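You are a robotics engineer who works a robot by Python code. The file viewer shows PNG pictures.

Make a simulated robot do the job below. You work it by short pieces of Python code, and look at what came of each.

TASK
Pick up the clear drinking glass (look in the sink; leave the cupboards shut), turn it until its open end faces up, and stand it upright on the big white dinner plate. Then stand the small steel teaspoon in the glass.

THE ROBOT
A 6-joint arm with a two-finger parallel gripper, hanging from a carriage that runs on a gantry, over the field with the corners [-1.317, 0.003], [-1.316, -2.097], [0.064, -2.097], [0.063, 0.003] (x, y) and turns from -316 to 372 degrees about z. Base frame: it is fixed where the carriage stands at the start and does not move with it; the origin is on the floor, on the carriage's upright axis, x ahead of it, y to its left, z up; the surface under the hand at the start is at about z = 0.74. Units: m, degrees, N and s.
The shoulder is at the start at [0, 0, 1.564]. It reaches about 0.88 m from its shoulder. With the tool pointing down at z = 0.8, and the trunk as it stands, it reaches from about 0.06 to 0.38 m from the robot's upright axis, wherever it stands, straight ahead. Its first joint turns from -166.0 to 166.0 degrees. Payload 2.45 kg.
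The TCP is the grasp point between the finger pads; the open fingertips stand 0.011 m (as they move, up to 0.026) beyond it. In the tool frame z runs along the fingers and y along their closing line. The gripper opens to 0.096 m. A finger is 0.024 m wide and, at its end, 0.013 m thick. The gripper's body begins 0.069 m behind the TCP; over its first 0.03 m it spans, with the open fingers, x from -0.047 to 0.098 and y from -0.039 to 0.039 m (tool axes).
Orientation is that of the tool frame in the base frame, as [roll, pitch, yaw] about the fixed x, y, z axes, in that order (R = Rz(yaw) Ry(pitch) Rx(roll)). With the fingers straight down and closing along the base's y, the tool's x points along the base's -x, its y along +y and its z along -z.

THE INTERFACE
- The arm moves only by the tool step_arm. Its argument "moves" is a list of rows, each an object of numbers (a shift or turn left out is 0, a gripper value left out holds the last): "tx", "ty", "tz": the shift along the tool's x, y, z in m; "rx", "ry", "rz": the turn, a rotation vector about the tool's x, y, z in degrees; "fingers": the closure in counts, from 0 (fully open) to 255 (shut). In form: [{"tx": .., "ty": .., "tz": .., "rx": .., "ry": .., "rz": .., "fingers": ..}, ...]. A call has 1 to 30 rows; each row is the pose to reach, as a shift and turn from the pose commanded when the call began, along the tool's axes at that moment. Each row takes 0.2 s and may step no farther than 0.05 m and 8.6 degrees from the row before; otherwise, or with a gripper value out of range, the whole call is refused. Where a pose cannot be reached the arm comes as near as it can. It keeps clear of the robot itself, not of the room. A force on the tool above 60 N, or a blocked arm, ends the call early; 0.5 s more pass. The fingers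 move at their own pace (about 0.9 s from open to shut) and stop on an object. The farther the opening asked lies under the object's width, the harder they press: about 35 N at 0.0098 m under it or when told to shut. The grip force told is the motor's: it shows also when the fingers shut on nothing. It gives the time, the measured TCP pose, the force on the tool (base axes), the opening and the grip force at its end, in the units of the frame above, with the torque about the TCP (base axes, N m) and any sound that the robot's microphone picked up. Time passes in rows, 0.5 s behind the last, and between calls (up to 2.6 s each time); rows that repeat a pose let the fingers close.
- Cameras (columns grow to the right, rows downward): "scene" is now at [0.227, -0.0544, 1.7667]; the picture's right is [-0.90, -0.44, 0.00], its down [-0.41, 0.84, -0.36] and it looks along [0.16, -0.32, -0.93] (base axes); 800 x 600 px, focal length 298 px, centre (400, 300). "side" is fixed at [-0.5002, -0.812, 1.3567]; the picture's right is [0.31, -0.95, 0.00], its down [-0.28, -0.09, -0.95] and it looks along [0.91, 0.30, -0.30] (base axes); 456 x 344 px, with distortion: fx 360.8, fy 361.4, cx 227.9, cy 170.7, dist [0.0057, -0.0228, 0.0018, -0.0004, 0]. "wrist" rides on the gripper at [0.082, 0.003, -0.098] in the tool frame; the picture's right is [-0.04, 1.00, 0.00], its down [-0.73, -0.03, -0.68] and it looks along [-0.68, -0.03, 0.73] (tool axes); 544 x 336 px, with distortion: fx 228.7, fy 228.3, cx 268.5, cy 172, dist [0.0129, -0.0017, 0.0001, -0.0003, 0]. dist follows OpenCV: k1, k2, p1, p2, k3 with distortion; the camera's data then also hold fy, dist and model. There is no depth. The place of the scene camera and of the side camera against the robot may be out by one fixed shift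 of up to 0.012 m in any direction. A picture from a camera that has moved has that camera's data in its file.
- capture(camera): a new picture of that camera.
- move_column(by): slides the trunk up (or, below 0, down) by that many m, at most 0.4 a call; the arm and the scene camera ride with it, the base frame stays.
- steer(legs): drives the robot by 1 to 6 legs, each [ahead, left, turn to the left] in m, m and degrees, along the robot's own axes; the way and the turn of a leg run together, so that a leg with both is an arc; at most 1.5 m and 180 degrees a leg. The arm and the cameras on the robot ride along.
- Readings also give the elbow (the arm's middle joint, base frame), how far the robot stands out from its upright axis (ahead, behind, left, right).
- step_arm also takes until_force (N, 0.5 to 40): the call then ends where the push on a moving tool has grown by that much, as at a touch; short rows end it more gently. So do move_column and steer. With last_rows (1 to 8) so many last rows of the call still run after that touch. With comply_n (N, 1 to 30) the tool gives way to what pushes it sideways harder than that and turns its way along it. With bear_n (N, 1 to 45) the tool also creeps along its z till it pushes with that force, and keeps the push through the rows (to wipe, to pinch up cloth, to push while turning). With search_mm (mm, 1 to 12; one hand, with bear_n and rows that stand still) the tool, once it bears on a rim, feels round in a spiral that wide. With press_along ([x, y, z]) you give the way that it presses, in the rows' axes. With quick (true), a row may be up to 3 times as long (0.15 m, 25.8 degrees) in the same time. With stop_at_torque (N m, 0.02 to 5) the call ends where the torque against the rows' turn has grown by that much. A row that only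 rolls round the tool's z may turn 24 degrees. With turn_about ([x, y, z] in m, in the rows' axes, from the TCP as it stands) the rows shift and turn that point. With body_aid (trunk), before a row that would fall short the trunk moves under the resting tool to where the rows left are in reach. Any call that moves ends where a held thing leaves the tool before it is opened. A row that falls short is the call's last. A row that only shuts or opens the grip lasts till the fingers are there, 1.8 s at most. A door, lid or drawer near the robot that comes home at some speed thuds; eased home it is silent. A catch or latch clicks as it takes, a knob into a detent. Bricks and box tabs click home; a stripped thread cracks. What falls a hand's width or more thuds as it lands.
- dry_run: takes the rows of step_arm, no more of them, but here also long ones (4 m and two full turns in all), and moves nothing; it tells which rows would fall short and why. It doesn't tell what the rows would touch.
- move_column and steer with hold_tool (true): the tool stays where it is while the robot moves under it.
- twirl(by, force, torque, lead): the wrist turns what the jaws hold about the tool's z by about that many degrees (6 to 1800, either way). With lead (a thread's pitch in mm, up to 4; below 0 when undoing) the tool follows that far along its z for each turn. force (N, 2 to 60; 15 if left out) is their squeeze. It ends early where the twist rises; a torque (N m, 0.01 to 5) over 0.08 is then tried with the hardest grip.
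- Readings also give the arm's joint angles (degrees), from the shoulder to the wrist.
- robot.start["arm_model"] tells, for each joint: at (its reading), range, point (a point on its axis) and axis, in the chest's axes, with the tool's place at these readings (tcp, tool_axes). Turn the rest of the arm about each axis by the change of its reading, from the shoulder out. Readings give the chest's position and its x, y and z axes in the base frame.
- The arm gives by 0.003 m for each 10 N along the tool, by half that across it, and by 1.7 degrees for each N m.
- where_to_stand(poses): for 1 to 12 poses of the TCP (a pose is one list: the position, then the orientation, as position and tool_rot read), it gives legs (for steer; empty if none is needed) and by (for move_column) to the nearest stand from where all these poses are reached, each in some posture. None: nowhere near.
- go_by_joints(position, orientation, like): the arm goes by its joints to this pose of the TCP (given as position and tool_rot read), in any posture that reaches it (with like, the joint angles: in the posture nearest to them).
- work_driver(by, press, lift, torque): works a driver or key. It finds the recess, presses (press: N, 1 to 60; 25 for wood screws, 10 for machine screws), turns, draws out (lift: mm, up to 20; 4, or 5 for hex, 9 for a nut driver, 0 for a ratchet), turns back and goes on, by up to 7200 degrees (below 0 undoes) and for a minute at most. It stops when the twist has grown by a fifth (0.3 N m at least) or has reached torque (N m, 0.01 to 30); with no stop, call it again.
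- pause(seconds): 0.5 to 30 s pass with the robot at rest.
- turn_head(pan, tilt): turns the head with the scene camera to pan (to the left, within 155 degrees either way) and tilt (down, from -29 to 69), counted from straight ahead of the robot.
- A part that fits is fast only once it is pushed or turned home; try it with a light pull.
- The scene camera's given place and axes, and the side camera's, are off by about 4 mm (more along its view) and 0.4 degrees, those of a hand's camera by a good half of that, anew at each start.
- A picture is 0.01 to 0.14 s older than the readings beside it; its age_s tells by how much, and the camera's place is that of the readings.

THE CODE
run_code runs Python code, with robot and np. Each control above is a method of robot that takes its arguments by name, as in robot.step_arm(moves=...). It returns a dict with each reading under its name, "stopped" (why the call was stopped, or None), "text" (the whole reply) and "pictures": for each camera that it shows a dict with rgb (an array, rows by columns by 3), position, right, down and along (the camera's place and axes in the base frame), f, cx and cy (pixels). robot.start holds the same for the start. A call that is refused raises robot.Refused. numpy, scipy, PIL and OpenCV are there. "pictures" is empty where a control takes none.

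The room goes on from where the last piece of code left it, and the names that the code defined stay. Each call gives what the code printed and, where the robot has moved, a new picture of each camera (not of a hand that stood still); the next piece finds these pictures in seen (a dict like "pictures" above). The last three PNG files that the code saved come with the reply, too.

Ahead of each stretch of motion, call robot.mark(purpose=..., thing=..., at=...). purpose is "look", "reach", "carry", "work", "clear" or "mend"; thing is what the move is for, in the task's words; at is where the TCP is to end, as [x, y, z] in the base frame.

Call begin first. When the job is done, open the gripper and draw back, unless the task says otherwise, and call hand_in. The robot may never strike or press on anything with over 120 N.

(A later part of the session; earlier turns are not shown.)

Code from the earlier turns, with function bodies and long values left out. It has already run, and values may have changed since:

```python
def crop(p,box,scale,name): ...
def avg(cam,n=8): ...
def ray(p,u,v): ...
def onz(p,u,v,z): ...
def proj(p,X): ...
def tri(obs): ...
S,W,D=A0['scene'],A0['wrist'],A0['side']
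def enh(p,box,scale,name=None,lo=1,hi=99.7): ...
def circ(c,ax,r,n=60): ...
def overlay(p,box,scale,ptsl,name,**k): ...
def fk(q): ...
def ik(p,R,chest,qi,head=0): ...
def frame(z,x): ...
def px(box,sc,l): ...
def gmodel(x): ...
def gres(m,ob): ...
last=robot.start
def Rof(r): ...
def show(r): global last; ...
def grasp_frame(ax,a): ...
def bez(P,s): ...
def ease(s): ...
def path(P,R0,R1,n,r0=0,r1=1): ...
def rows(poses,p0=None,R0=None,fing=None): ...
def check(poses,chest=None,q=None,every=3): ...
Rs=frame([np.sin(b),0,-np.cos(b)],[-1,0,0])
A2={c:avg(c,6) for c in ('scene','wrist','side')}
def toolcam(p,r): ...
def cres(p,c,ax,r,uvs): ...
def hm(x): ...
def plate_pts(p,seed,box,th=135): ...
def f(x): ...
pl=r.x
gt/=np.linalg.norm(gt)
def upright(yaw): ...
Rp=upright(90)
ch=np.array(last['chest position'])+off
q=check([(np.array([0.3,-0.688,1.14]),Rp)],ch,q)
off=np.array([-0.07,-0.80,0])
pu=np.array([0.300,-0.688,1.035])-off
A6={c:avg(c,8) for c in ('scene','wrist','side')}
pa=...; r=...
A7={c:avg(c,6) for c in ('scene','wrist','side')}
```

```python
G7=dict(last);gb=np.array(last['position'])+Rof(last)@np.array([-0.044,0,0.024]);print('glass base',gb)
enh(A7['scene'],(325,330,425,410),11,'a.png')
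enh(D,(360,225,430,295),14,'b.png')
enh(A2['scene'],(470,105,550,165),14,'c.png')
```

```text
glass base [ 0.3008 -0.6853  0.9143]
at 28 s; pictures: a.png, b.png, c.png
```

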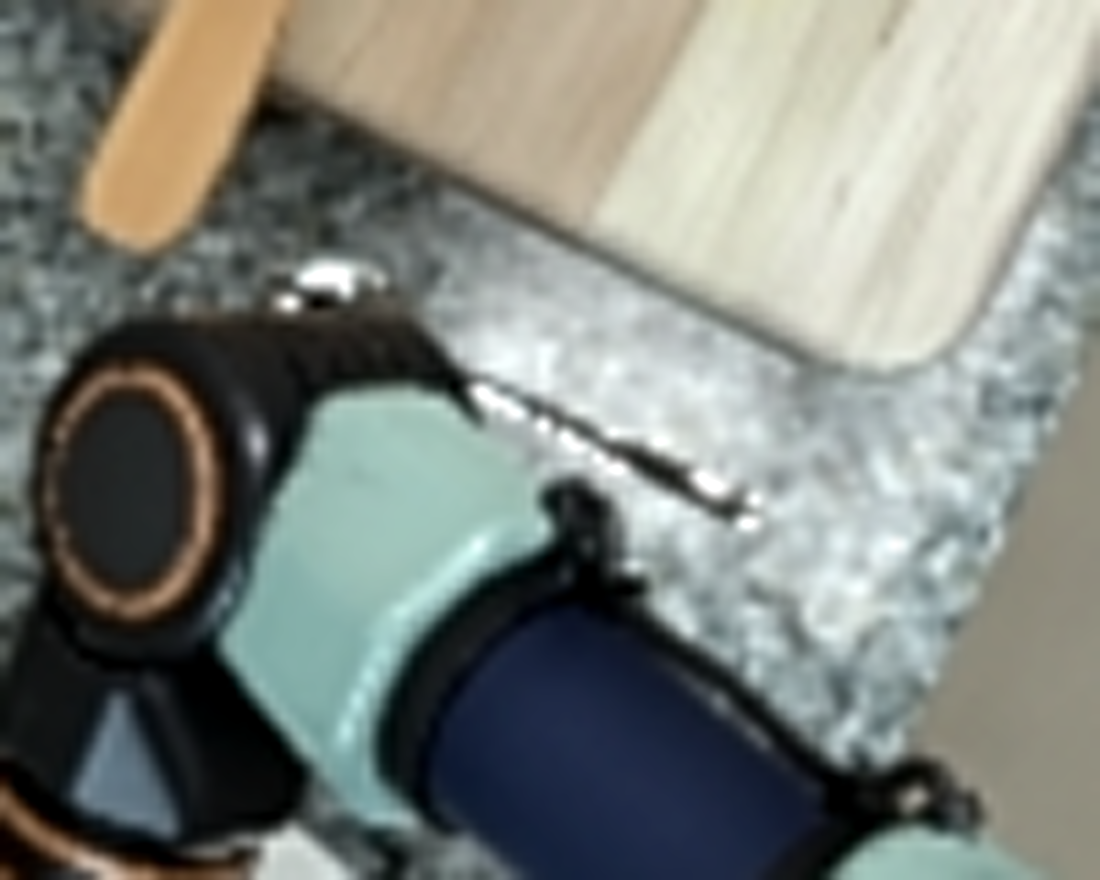

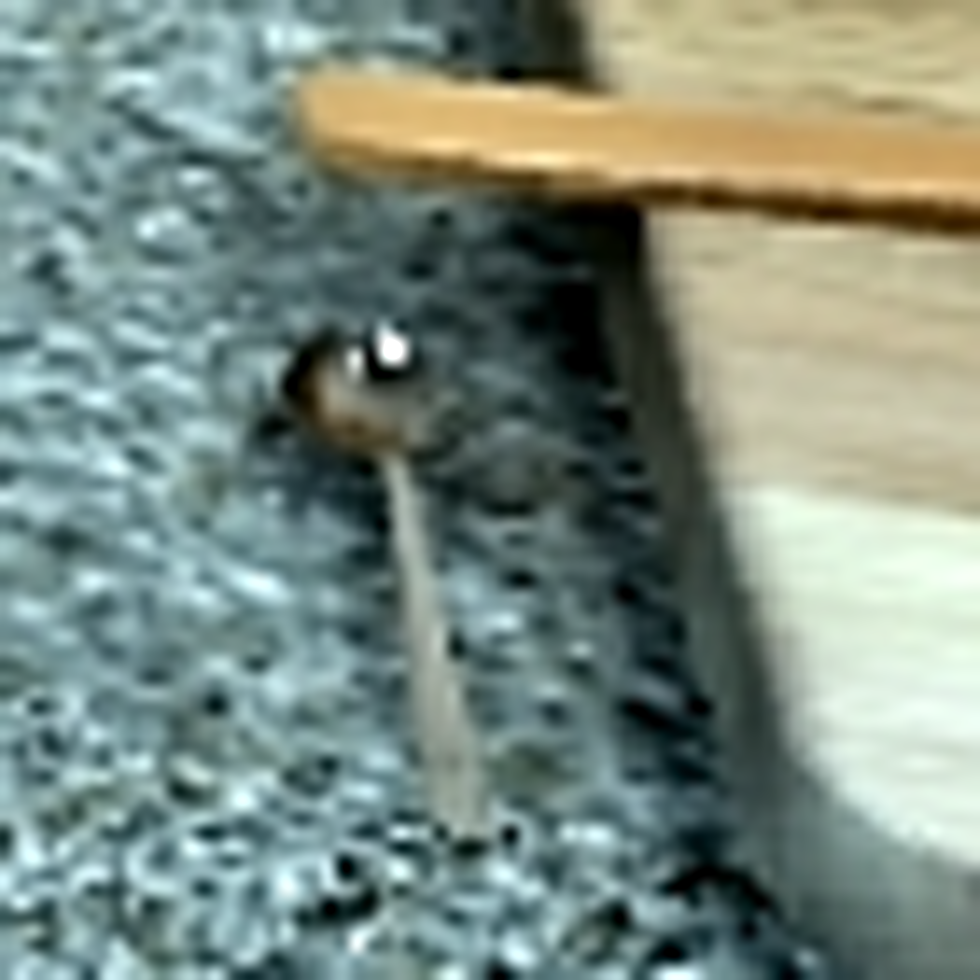

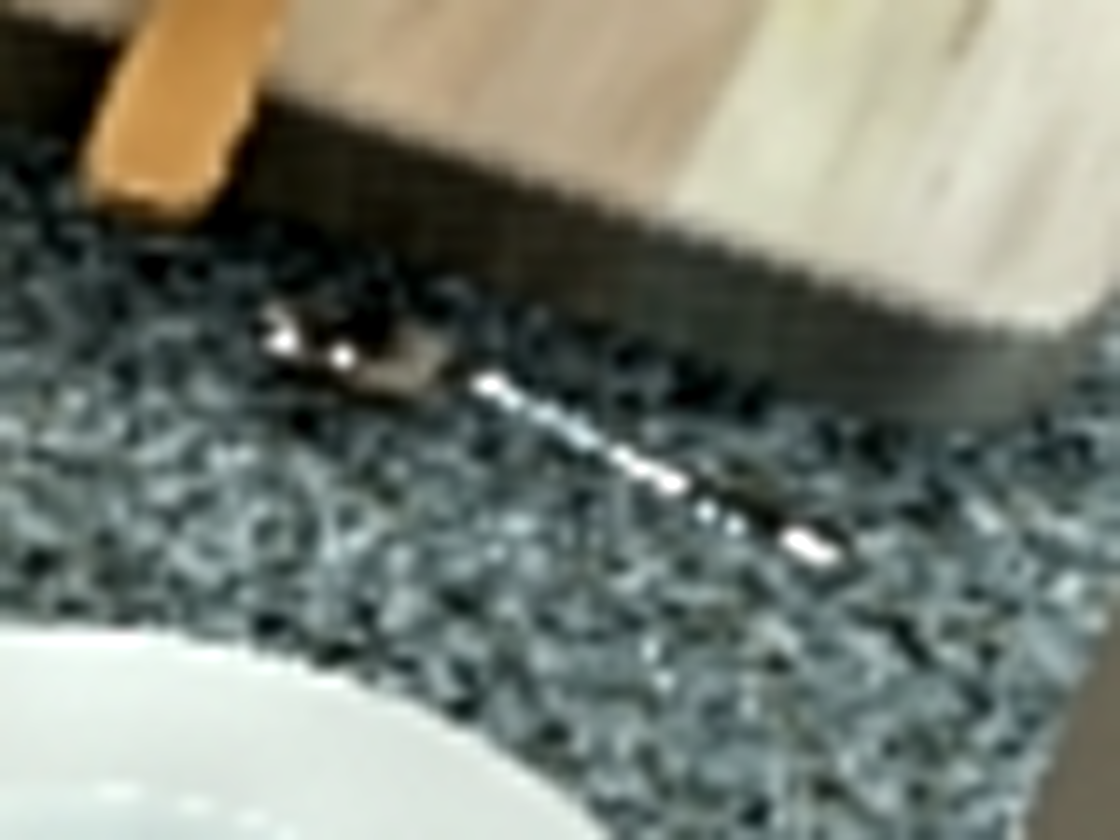

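```python
S7=A7['scene'];S2=A2['scene']
ba,bb,bc=(325,330,425,410),(360,225,430,295),(470,105,550,165)
P=lambda b,s,u,v: tuple(px(b,s,[(u,v)])[0])
print('end',tri([(S7,*P(ba,11,757,516)),(D,*P(bb,14,465,840)),(S2,*P(bc,14,845,557))]))
print('neck',tri([(S7,*P(ba,11,430,360)),(D,*P(bb,14,392,457)),(S2,*P(bc,14,455,373))]))
print('tip',tri([(S7,*P(ba,11,285,278)),(D,*P(bb,14,345,325)),(S2,*P(bc,14,258,320))]))
print('wood',tri([(S7,*P(ba,11,120,243)),(D,*P(bb,14,298,120)),(S2,*P(bc,14,135,200))]))
for z in (0.911,0.915,0.92):
    print(z,onz(S7,*P(ba,11,757,516),z),onz(S7,*P(ba,11,490,392),z),onz(D,*P(bb,14,465,840),z),onz(D,*P(bb,14,392,457),z))
print('board',onz(S7,*P(ba,11,290,75),0.938),onz(S7,*P(ba,11,820,355),0.938),onz(D,*P(bb,14,722,485),0.938), tri([(S7,*P(ba,11,592,228)),(D,*P(bb,14,722,485)),(S2,*P(bc,14,660,210))]))
print('counter edge',onz(S7,*P(ba,11,1000,540),0.91))
```

```text
end (array([ 0.2168, -0.9351,  0.9114]), [0.0024, 0.0008, 0.0021])
neck (array([ 0.3094, -0.9316,  0.9237]), [0.0012, 0.0021, 0.0019])
tip (array([ 0.3542, -0.9303,  0.9225]), [0.0027, 0.0036, 0.0011])
wood (array([ 0.3878, -0.9203,  0.9457]), [0.0026, 0.003, 0.0029])
0.911 [ 0.2192 -0.9355  0.911 ] [ 0.295  -0.9324  0.911 ] [ 0.2164 -0.9345  0.911 ] [ 0.3291 -0.9337  0.911 ]
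0.915 [ 0.2189 -0.9351  0.915 ] [ 0.2944 -0.932   0.915 ] [ 0.21   -0.9334  0.915 ] [ 0.3217 -0.9326  0.915 ]
0.92 [ 0.2185 -0.9346  0.92  ] [ 0.2936 -0.9315  0.92  ] [ 0.202 -0.932  0.92 ] [ 0.3124 -0.9312  0.92  ]
board [ 0.376  -0.9778  0.938 ] [ 0.2211 -0.975   0.938 ] [ 0.2861 -0.9747  0.938 ] (array([ 0.2845, -0.9762,  0.941 ]), [0.0024, 0.0028, 0.0024])
counter edge [ 0.1613 -0.958   0.91  ]
at 28 s; pictures: none, as the robot has not moved
```

```python
b=np.radians(20);sd=np.array([np.cos(np.radians(2.2)),np.sin(np.radians(2.2)),0])
Rs=frame(sd*np.sin(b)+[0,0,-np.cos(b)],-sd)
ps=np.array([0.236,-0.9345,0.9395]);pre=ps-0.05*Rs[:,2]
p=np.array(last['position']);R=Rof(last)
pb=p+0.085*(-R[:,2])
seg1=[(p+(pb-p)*s,R) for s in (0.1,0.28,0.5,0.75,1.0)]
seg2=path([pb,pb+[0,-0.06,0.03],[0.23,-0.92,1.04],pre],R,Rs,17)
check(seg1+seg2)
robot.mark(purpose='clear',thing='clear drinking glass',at=pb.round(4).tolist())
r=robot.step_arm(moves=[dict(fingers=0)]);show(r)
if r['gripper_width']>0.093:
    r=robot.step_arm(moves=rows(seg1));show(r)
    A8={c:avg(c,6) for c in ('wrist',)}
    if not r['stopped']:
        robot.mark(purpose='reach',thing='small steel teaspoon',at=ps.round(4).tolist())
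        r=robot.step_arm(moves=rows(seg2,fing=[None]*5+[170]*12));show(r)
A9={c:avg(c,8) for c in ('scene','wrist','side')}
sp=np.array([[0.218,-0.935,0.9115],[0.309,-0.9316,0.923],[0.354,-0.930,0.922]])
overlay(A9['wrist'],(160,40,380,280),4.5,[sp],'a.png')
overlay(A8['wrist'],(140,20,400,240),4,[circ(gb+[0,0,0.092],[0,0,1],0.04),circ(gb+[0,0,0.0105],[0,0,1],0.0334)],'b.png')
```

```text
0 [ 0.301 -0.693  0.968] [ 14.  14.   0.  52.  59. -90.  63.] err 0.0 elb [ 0.046 -0.827  1.229] j5 [ 0.118 -0.845  1.156] wr [ 0.302 -0.889  1.072]
3 [ 0.301 -0.742  0.994] [ 20.  14.   0.  58.  57. -98.  64.] err 0.0 elb [ 0.043 -0.842  1.229] j5 [ 0.118 -0.87   1.163] wr [ 0.302 -0.938  1.098]
6 [ 0.3   -0.776  1.011] [  23.   15.    0.   63.   51. -104.   60.] err 0.0 elb [ 0.044 -0.848  1.23 ] j5 [ 0.124 -0.882  1.174] wr [ 0.31  -0.961  1.131]
9 [ 0.29  -0.812  1.022] [  24.   13.    0.   75.   40. -110.   47.] err 0.0 elb [ 0.035 -0.846  1.227] j5 [ 0.123 -0.884  1.186] wr [ 0.312 -0.968  1.178]
12 [ 0.269 -0.857  1.027] [  25.    8.    0.   89.   27. -112.   26.] err 0.0 elb [ 0.008 -0.836  1.218] j5 [ 0.099 -0.879  1.194] wr [ 0.285 -0.967  1.219]
15 [ 0.244 -0.899  1.021] [  28.    0.    0.  101.   16. -106.    1.] err 0.0 elb [-0.037 -0.817  1.21 ] j5 [ 0.054 -0.865  1.193] wr [ 0.234 -0.959  1.234]
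18 [ 0.226 -0.925  1.004] [ 31.  -8.   0. 107.  11. -92. -21.] err 0.0 elb [-0.084 -0.792  1.208] j5 [ 0.004 -0.844  1.187] wr [ 0.179 -0.948  1.22 ]
21 [ 0.219 -0.935  0.986] [ 33. -14.   0. 108.  12. -77. -36.] err 0.0 elb [-0.113 -0.772  1.211] j5 [-0.03  -0.826  1.181] wr [ 0.143 -0.938  1.195]
{'stopped': None, 'time': 28.8, 'position': [0.3012, -0.686, 0.9644], 'tool_rot': [-179.1, -62.1, 89.3], 'wrist_force': [0.4, -0.4, -0.2], 'ft_torque': [0.03, 0.01, 0.02], 'gripper_width': 0.0957, 'gripper_force': 0.2, 'joint angles': [12.6, 14.3, 0.0, 50.7, 59.7, -88.7, 62.7], 'elbow': [0.0492, -0.8248, 1.2303], 'chest position': [-0.0708, -0.7993, 1.5635], 'robot x, y, heading': [-0.07, -0.7996, 0.5]}
  >> mean force: [-0.32, 0.02, -0.98]
  >> joints allow a turn about the tool's z of: [110.0, -230.0]
rows 5 max step 0.0212 0.1
{'stopped': None, 'time': 30.3, 'position': [0.3027, -0.76, 1.0037], 'tool_rot': [-179.1, -62.1, 89.2], 'wrist_force': [-0.1, 0.0, -1.3], 'ft_torque': [0.04, 0.01, -0.04], 'gripper_width': 0.0957, 'gripper_force': 0.0, 'joint angles': [23.1, 14.7, 0.0, 58.5, 56.1, -101.2, 64.4], 'elbow': [0.0419, -0.8483, 1.2342], 'chest position': [-0.0708, -0.7992, 1.5635], 'robot x, y, heading': [-0.07, -0.7995, 0.5]}
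  >> joints allow a turn about the tool's z of: [100.0, -230.0]
rows 17 max step 0.0175 8.61
{'stopped': None, 'time': 34.1, 'position': [0.2197, -0.9345, 0.9856], 'tool_rot': [179.7, 20.3, -178.1], 'wrist_force': [-0.9, -0.9, -0.3], 'ft_torque': [0.0, 0.0, -0.01], 'gripper_width': 0.0319, 'gripper_force': 0.1, 'joint angles': [33.5, -14.2, 0.0, 107.7, 12.1, -77.1, -36.2], 'elbow': [-0.1137, -0.7686, 1.2115], 'chest position': [-0.0707, -0.7992, 1.5635], 'robot x, y, heading': [-0.07, -0.7995, 0.5]}
  >> joints allow a turn about the tool's z of: [200.0, -130.0]
at 34 s; pictures: scene, wrist, side, a.png, b.png
```

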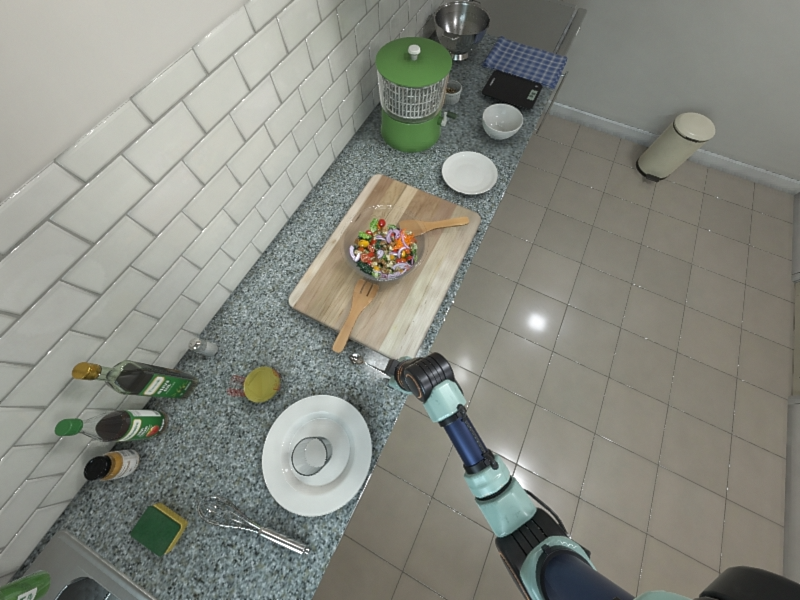

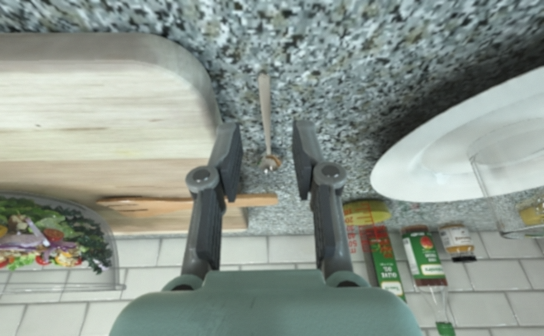

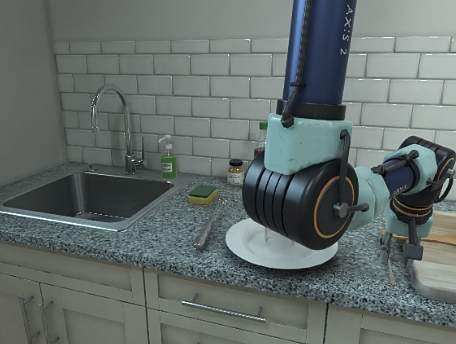

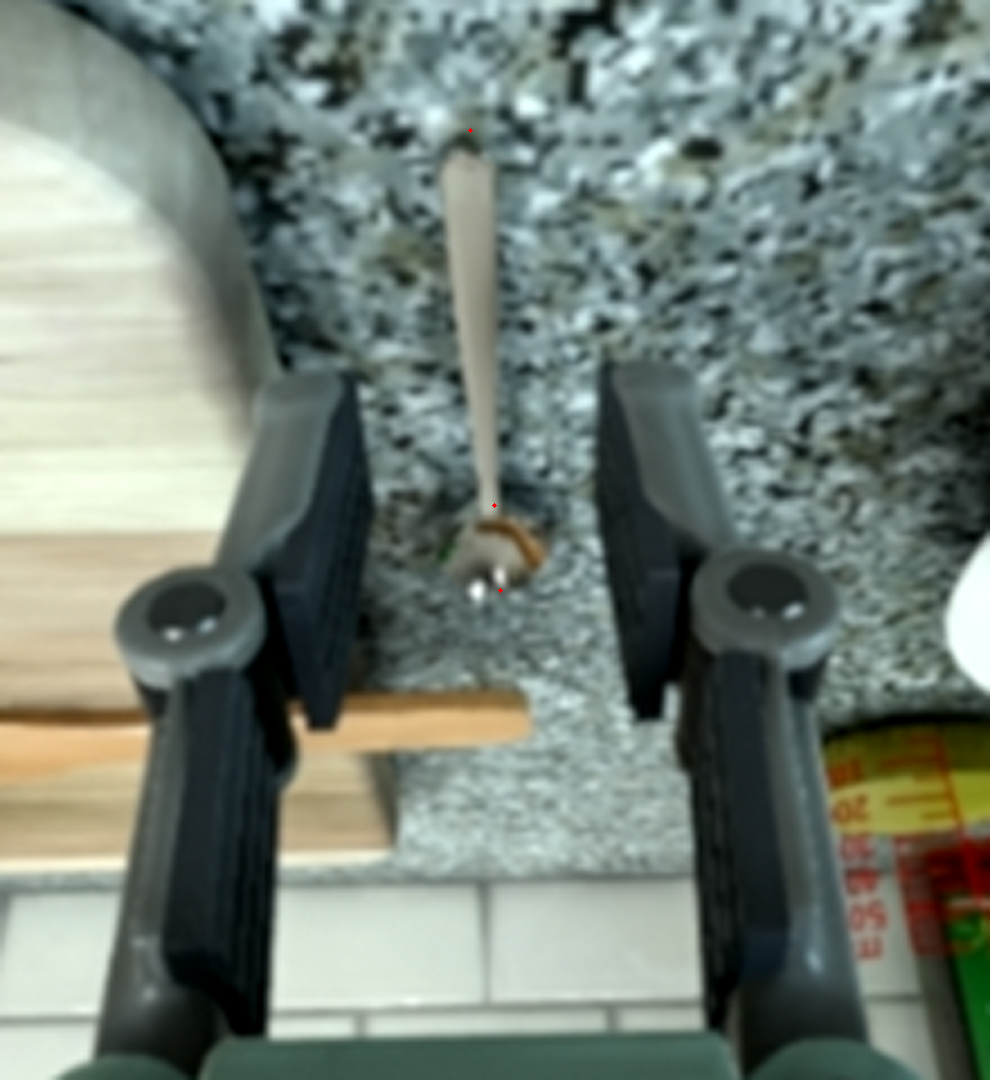

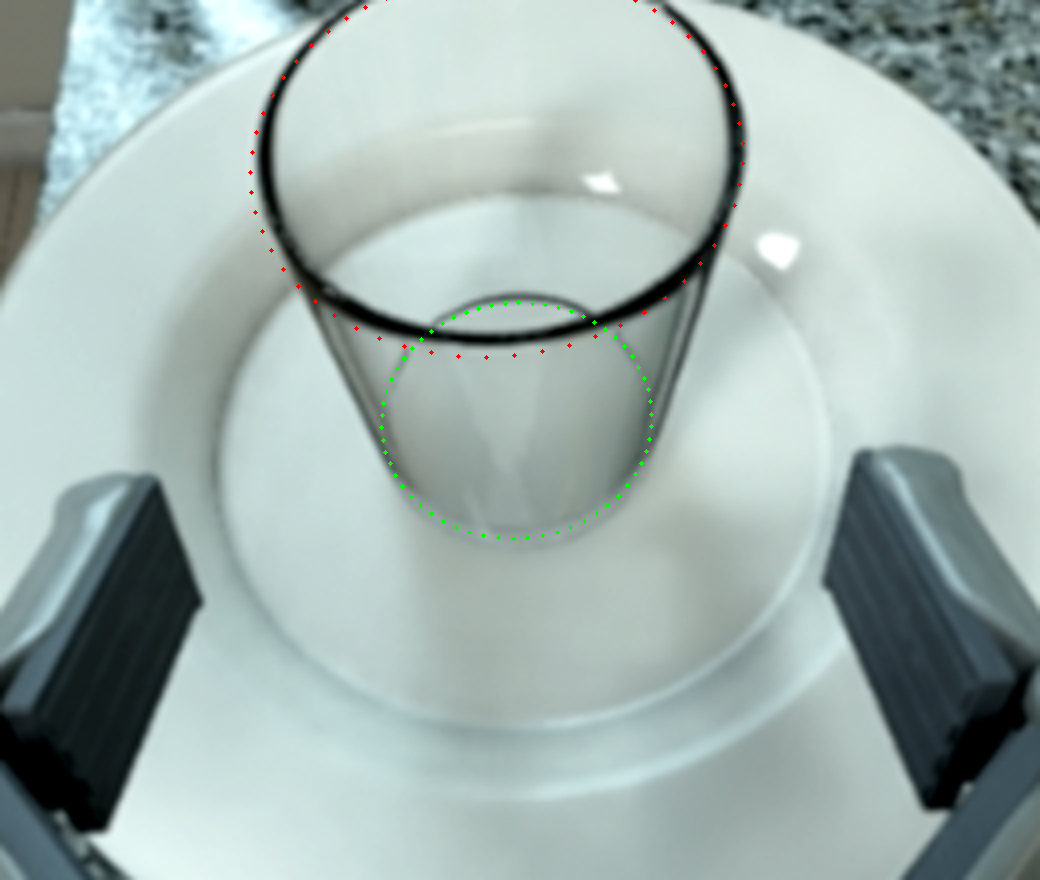

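```python
W9=A9['wrist'];b9=(160,40,380,280)
print(onz(W9,*P(b9,4.5,467,148),0.912),onz(W9,*P(b9,4.5,489,505),0.922),onz(W9,*P(b9,4.5,443,185),0.912),onz(W9,*P(b9,4.5,495,185),0.912))
robot.mark(purpose='reach',thing='small steel teaspoon',at=[0.238,-0.9347,0.939])
r=robot.step_arm(moves=rows(path([last['position'],[0.236,-0.9347,0.962],[0.238,-0.9347,0.947]],Rof(last),Rs,5)));show(r)
if not r['stopped']:
    p=np.array(last['position'])
    r=robot.step_arm(moves=rows([(p+[0,0,-0.001*i],Rof(last)) for i in range(1,17)]),until_force=3);show(r)
A10={c:avg(c,8) for c in ('wrist',)}
enh(A10['wrist'],(190,80,350,240),6,'a.png')
```

```text
[ 0.2207 -0.9356  0.912 ] [ 0.3105 -0.9329  0.922 ] [ 0.2278 -0.9397  0.912 ] [ 0.228  -0.9312  0.912 ]
rows 5 max step 0.0111 0.11
{'stopped': None, 'time': 35.4, 'position': [0.2362, -0.9344, 0.9482], 'tool_rot': [179.9, 19.8, -177.7], 'wrist_force': [0.7, 0.6, 0.1], 'ft_torque': [0.03, -0.03, 0.01], 'gripper_width': 0.0319, 'gripper_force': 0.0, 'joint angles': [31.4, -10.8, 0.0, 97.7, 11.5, -70.6, -35.7], 'elbow': [-0.0968, -0.7831, 1.2087], 'chest position': [-0.0708, -0.7993, 1.5635], 'robot x, y, heading': [-0.07, -0.7995, 0.5]}
  >> joints allow a turn about the tool's z of: [200.0, -130.0]
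rows 16 max step 0.001 0
{'stopped': "stopped in row 11: the force on the tool changed by as much as was asked; the commanded pose now lies on the row's line, as far along as the tool got", 'time': 38.1, 'position': [0.2365, -0.9351, 0.9389], 'tool_rot': [179.9, 19.8, -177.7], 'wrist_force': [-0.1, -1.0, 0.8], 'ft_torque': [-0.02, 0.0, 0.01], 'gripper_width': 0.0319, 'gripper_force': 0.0, 'joint angles': [31.3, -10.5, 0.0, 95.8, 11.5, -69.0, -36.0], 'elbow': [-0.0969, -0.7848, 1.2086], 'chest position': [-0.0708, -0.7993, 1.5634], 'robot x, y, heading': [-0.07, -0.7996, 0.5]}
  >> joints allow a turn about the tool's z of: [200.0, -130.0]
  >> stopped in row 11: the force on the tool changed by as much as was asked; the commanded pose now lies on the row's line, as far along as the tool got
at 38 s; pictures: scene, wrist, side, a.png
```

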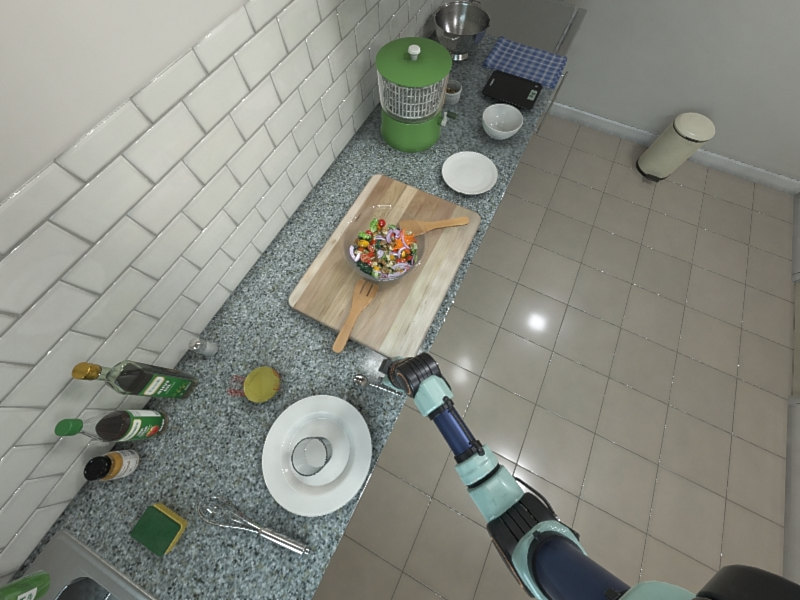

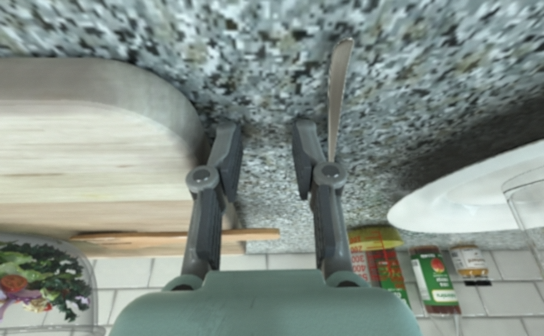

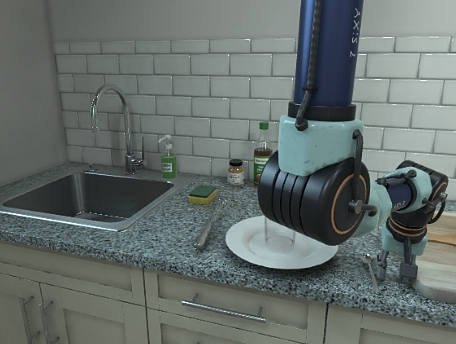

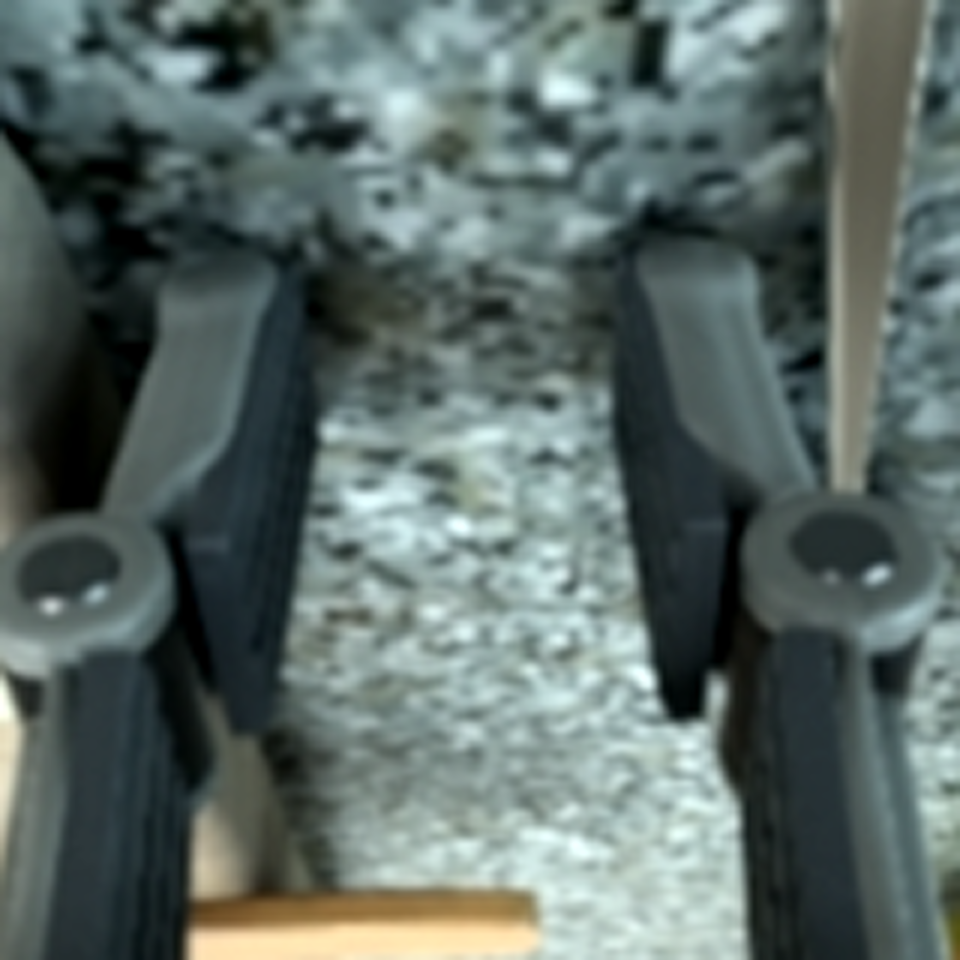

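```python
A10={c:avg(c,8) for c in ('scene','wrist','side')}
b10=(290,20,400,190)
enh(A10['wrist'],b10,6,'a.png')
enh(A10['scene'],ba,11,'b.png')
bd=(345,235,415,305);enh(A10['side'],bd,14,'c.png')
```

```text
at 38 s; pictures: a.png, b.png, c.png
```

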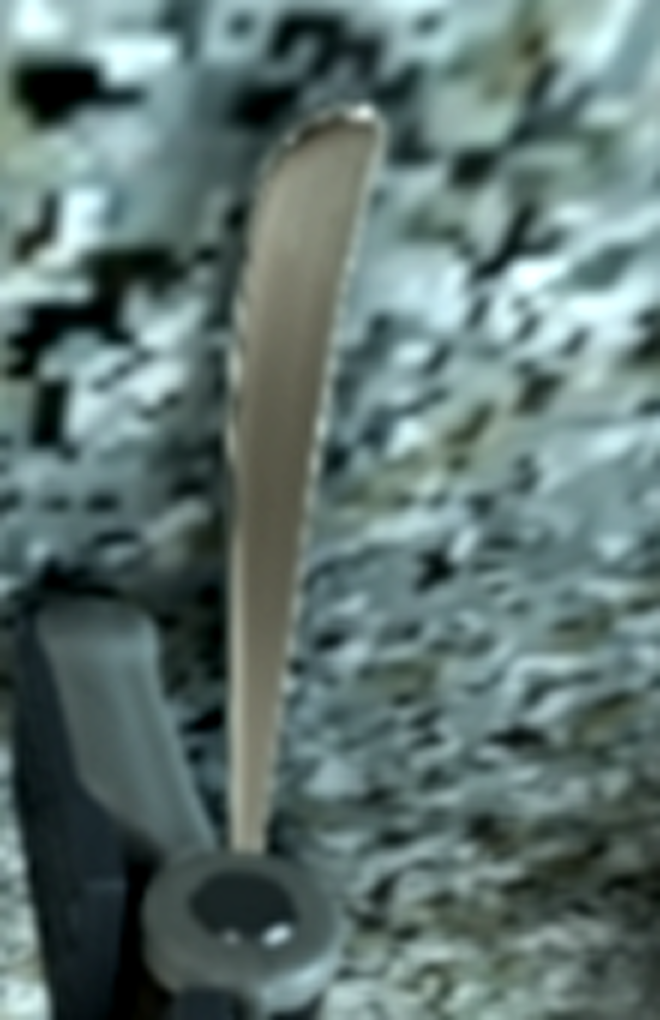

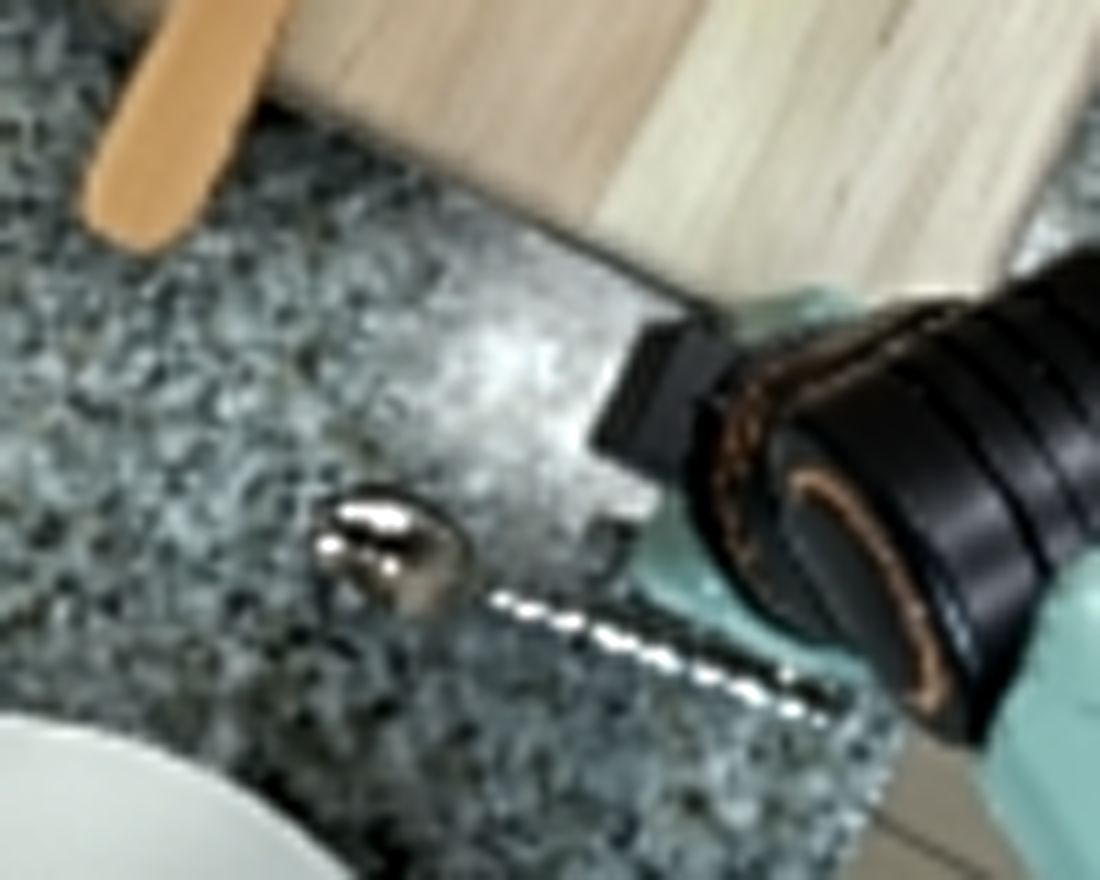

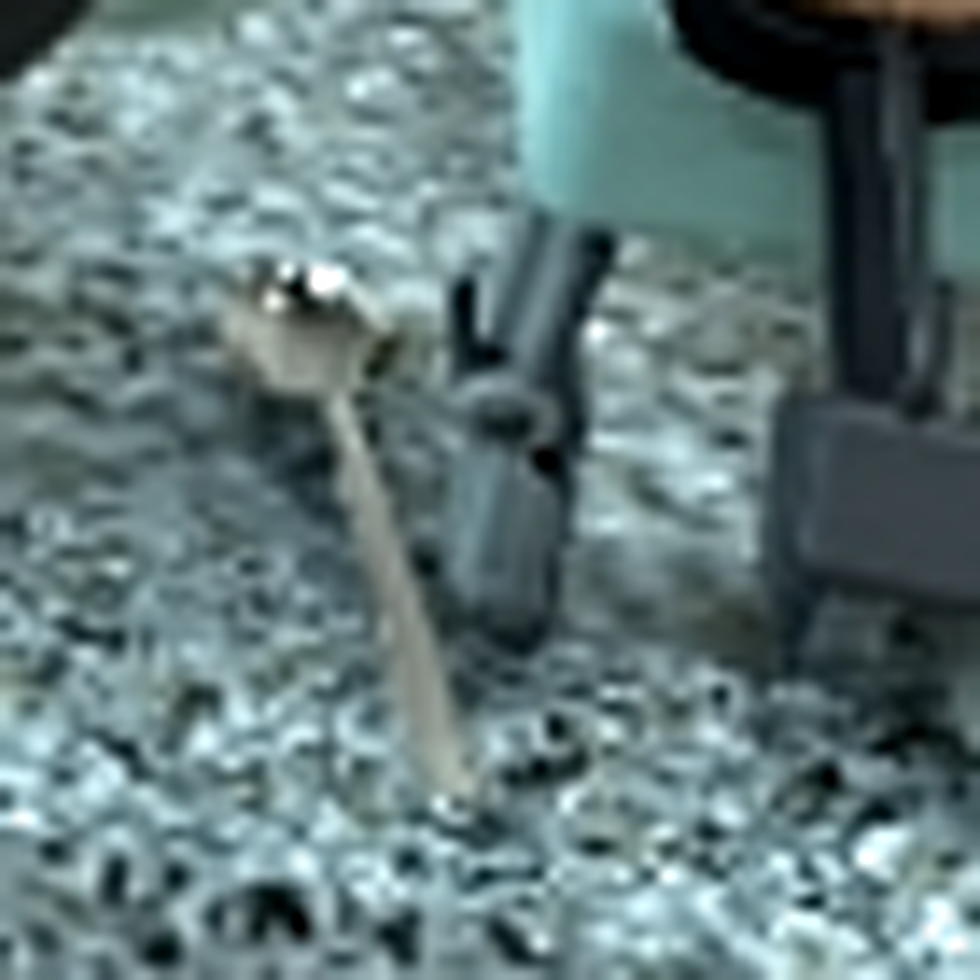

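```python
S10,W10,D10=A10['scene'],A10['wrist'],A10['side']
print('end',tri([(S10,*P(ba,11,843,712)),(D10,*P(bd,14,455,805)),(W10,*P(b10,6,338,112))]),onz(W10,*P(b10,6,338,112),0.912))
print('neck',tri([(S10,*P(ba,11,470,585)),(D10,*P(bd,14,335,400))]))
print('tip',tri([(S10,*P(ba,11,312,528)),(D10,*P(bd,14,275,258))]))
e=onz(W10,*P(b10,6,338,112),0.912)
for uv,z in (((305,220),0.913),((280,400),0.916),((262,620),0.920),((248,840),0.923)):
    x=onz(W10,*P(b10,6,*uv),z);print(x,np.degrees(np.arctan2(*(x-e)[1::-1])))
```

```text
end (array([ 0.1802, -0.9026,  0.9125]), [0.0018, 0.0017, 0.0031]) [ 0.184  -0.9025  0.912 ]
neck (array([ 0.2754, -0.8881,  0.918 ]), [0.0006, 0.0006])
tip (array([ 0.3177, -0.8813,  0.9188]), [0.0005, 0.0005])
[ 0.1912 -0.9028  0.913 ] -2.6154578841878426
[ 0.2048 -0.9015  0.916 ] 2.8644523026386848
[ 0.2269 -0.8978  0.92  ] 6.1875532688552655
[ 0.262 -0.891  0.923] 8.403573287817267
at 38 s; pictures: none, as the robot has not moved
```

```python
yw=np.radians(9);sd=np.array([np.cos(yw),np.sin(yw),0])
Rs=frame(sd*np.sin(b)+[0,0,-np.cos(b)],-sd)
ps=np.array([0.1835,-0.9031,0.9392])+0.0165*sd;print(ps)
robot.mark(purpose='mend',thing='small steel teaspoon',at=ps.round(4).tolist())
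p=np.array(last['position'])
r=robot.step_arm(moves=rows(path([p,p+[0,0,0.04],ps+[0,0,0.04],ps+[0,0,0.003]],Rof(last),Rs,10,0.15,0.85)));show(r)
A11={c:avg(c,8) for c in ('wrist','side')}
b11=(190,60,350,220);enh(A11['wrist'],b11,6,'a.png')
```

```text
[ 0.1998 -0.9005  0.9392]
rows 10 max step 0.0094 1.17
{'stopped': None, 'time': 40.6, 'position': [0.2007, -0.8993, 0.9412], 'tool_rot': [-179.7, 19.8, -171.3], 'wrist_force': [-0.9, 0.3, 0.5], 'ft_torque': [0.02, -0.02, 0.02], 'gripper_width': 0.0319, 'gripper_force': 0.1, 'joint angles': [29.9, -17.8, 0.0, 102.3, 12.7, -69.1, -41.2], 'elbow': [-0.1324, -0.7601, 1.2155], 'chest position': [-0.0708, -0.7992, 1.5635], 'robot x, y, heading': [-0.07, -0.7996, 0.5]}
  >> joints allow a turn about the tool's z of: [210.0, -130.0]
at 41 s; pictures: scene, wrist, side, a.png
```

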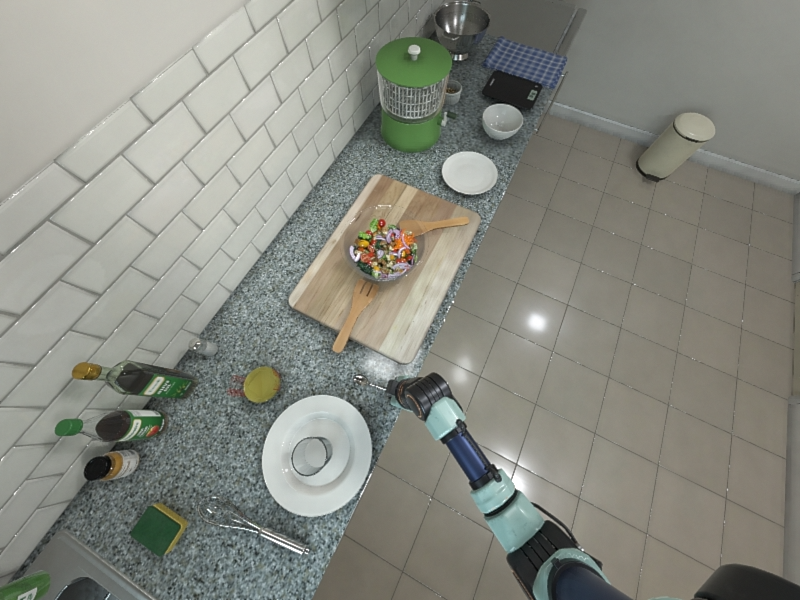

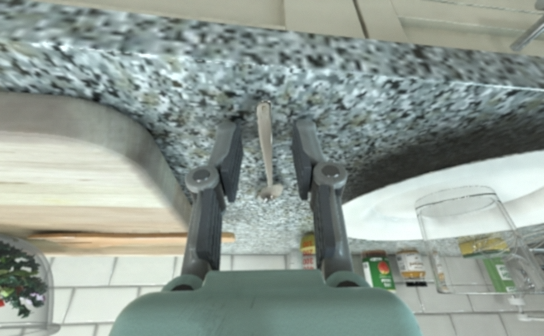

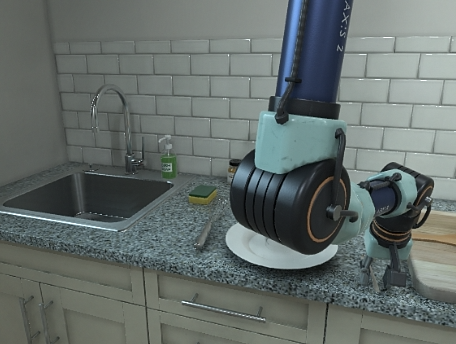

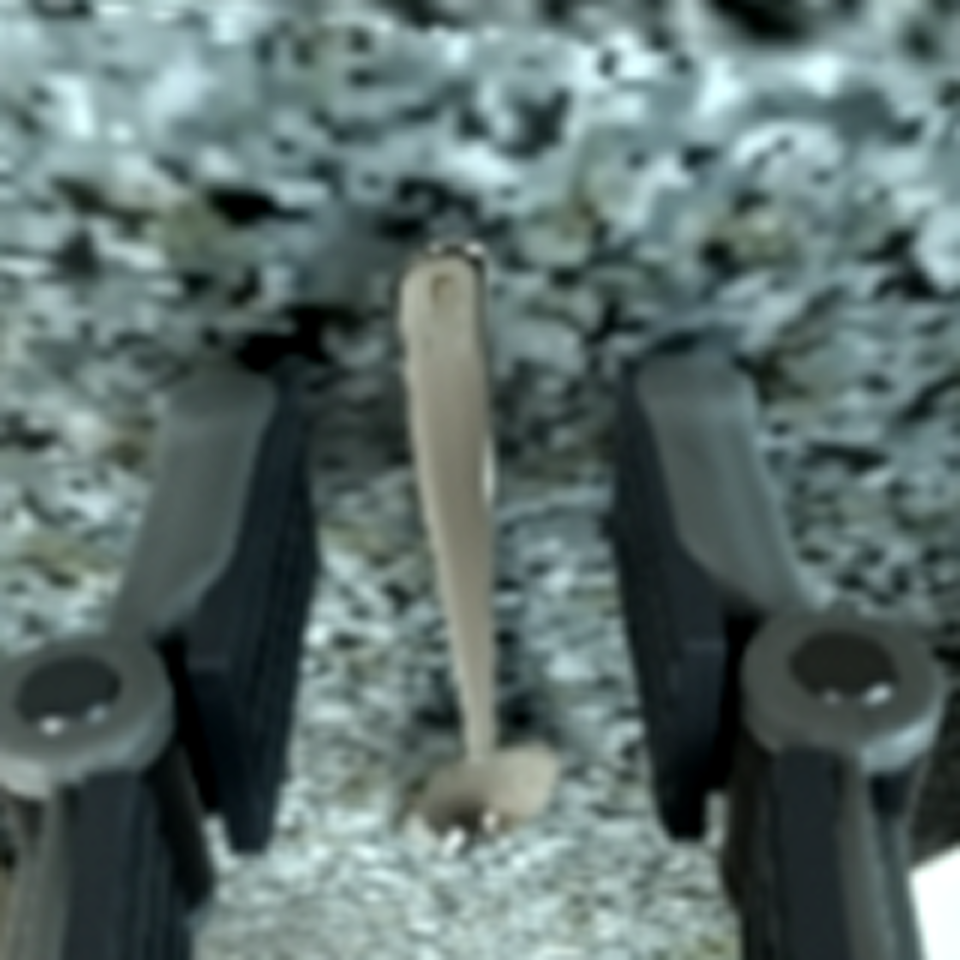

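```python
robot.mark(purpose='reach',thing='small steel teaspoon',at=ps.round(4).tolist())
p=np.array(last['position']);t=p+[0,-0.001,-0.0018]
r=robot.step_arm(moves=rows([(t,Rof(last)),(t,Rof(last))],fing=[None,255]));show(r)
A12={c:avg(c,8) for c in ('wrist','side','scene')};G12=dict(last)
enh(A12['wrist'],b11,6,'a.png')
```

```text
rows 2 max step 0.0021 0
{'stopped': None, 'time': 41.8, 'position': [0.2007, -0.9012, 0.9401], 'tool_rot': [-179.8, 19.9, -170.7], 'wrist_force': [-0.1, -1.0, 0.8], 'ft_torque': [-0.06, -0.01, 0.01], 'gripper_width': 0.0002, 'gripper_force': 27.9, 'joint angles': [30.2, -17.5, 0.0, 101.9, 13.0, -69.1, -42.1], 'elbow': [-0.1338, -0.7644, 1.2147], 'chest position': [-0.0708, -0.7993, 1.5635], 'robot x, y, heading': [-0.07, -0.7995, 0.5]}
  >> joints allow a turn about the tool's z of: [210.0, -130.0]
at 42 s; pictures: scene, wrist, side, a.png
```

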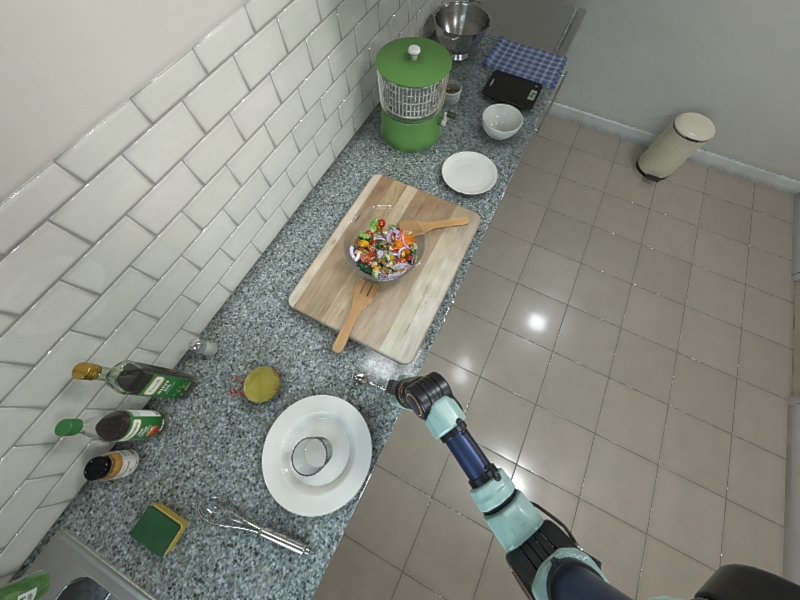

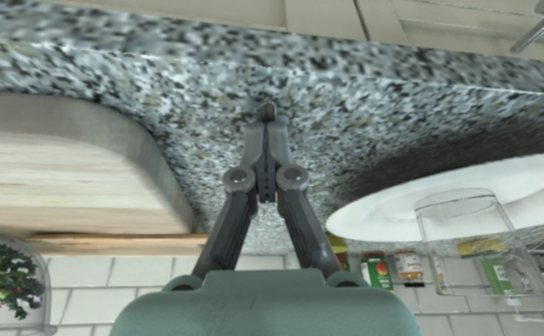

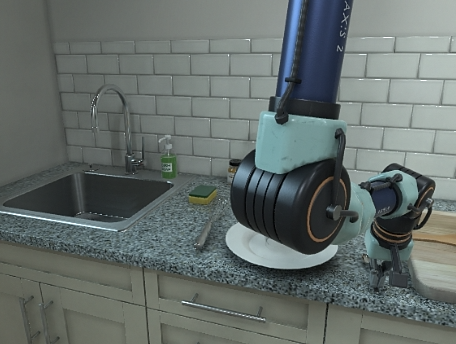

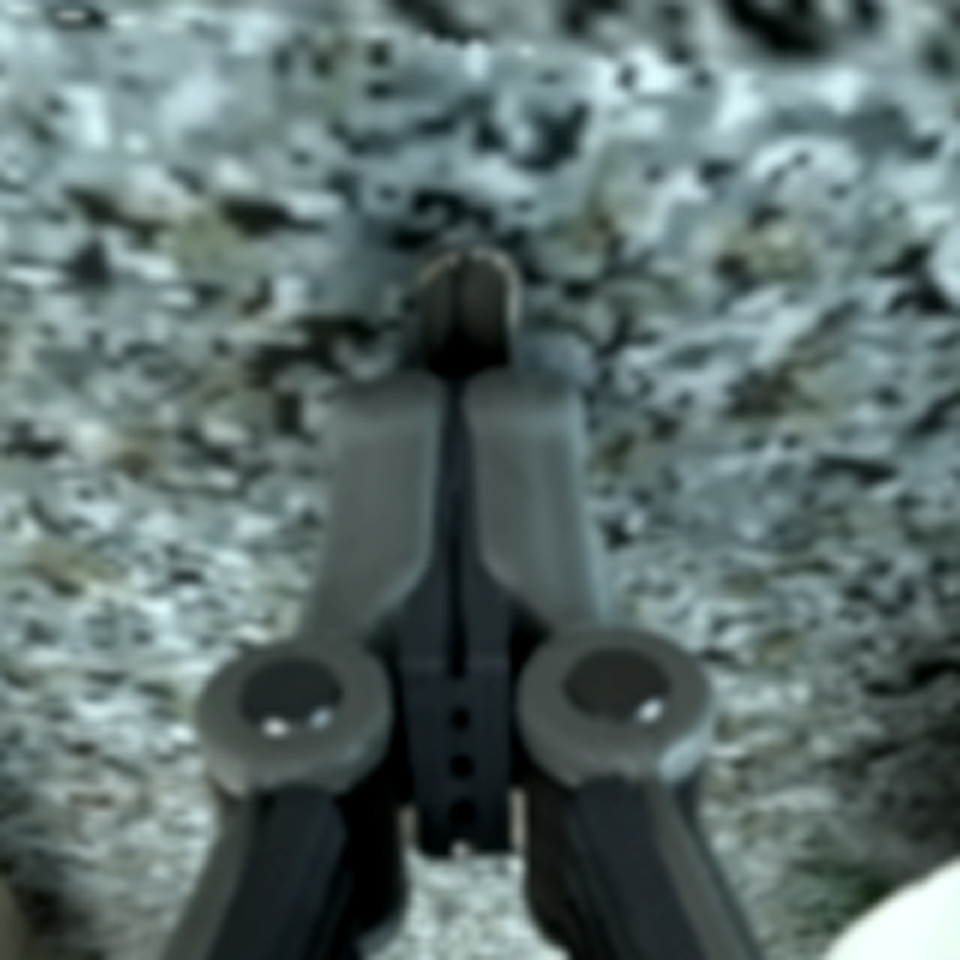

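```python
W11=A11['wrist']
e1=onz(W11,*P(b11,6,445,250),0.9115);n1=onz(W11,*P(b11,6,482,755),0.921);print(e1,n1,np.degrees(np.arctan2(*(n1-e1)[1::-1])))
print(tri([(W11,*P(b11,6,445,250)),(W10,*P(b10,6,335,112))]))
d=n1-e1;d[2]=0;d/=np.linalg.norm(d);nn=np.array([-d[1],d[0],0])
for l,rr in [((300,122),(372,112)),((262,170),(379,150)),((243,250),(358,235)),((230,340),(338,325)),((226,430),(325,420)),((230,520),(312,515)),((230,620),(297,615)),((230,730),(281,728)),((232,840),(267,840))]:
    uv=np.mean([l,rr],0);o,ry=ray(W10,*P(b10,6,*uv));t=((e1-o)@nn)/(ry@nn);X=o+t*ry
    print('s',round((X-e1)@d,4),'z',round(X[2],4),'w',round(np.linalg.norm(ray(W10,*P(b10,6,*l))[1]-ray(W10,*P(b10,6,*rr))[1])*t,4))
enh(A12['side'],bd,14,'c.png');enh(A12['scene'],ba,11,'b.png')
```

```text
[ 0.1865 -0.9034  0.9115] [ 0.281  -0.8889  0.921 ] 8.712835627453101
(array([ 0.1815, -0.904 ,  0.9162]), [0.0002, 0.0002])
s -0.0051 z 0.9165 w 0.0044
s -0.0006 z 0.9142 w 0.0075
s 0.0074 z 0.912 w 0.0081
s 0.0164 z 0.9107 w 0.0083
s 0.0246 z 0.9122 w 0.008
s 0.0325 z 0.9153 w 0.007
s 0.043 z 0.918 w 0.0061
s 0.0563 z 0.9215 w 0.005
s 0.0705 z 0.9264 w 0.0037
at 42 s; pictures: c.png, b.png
```

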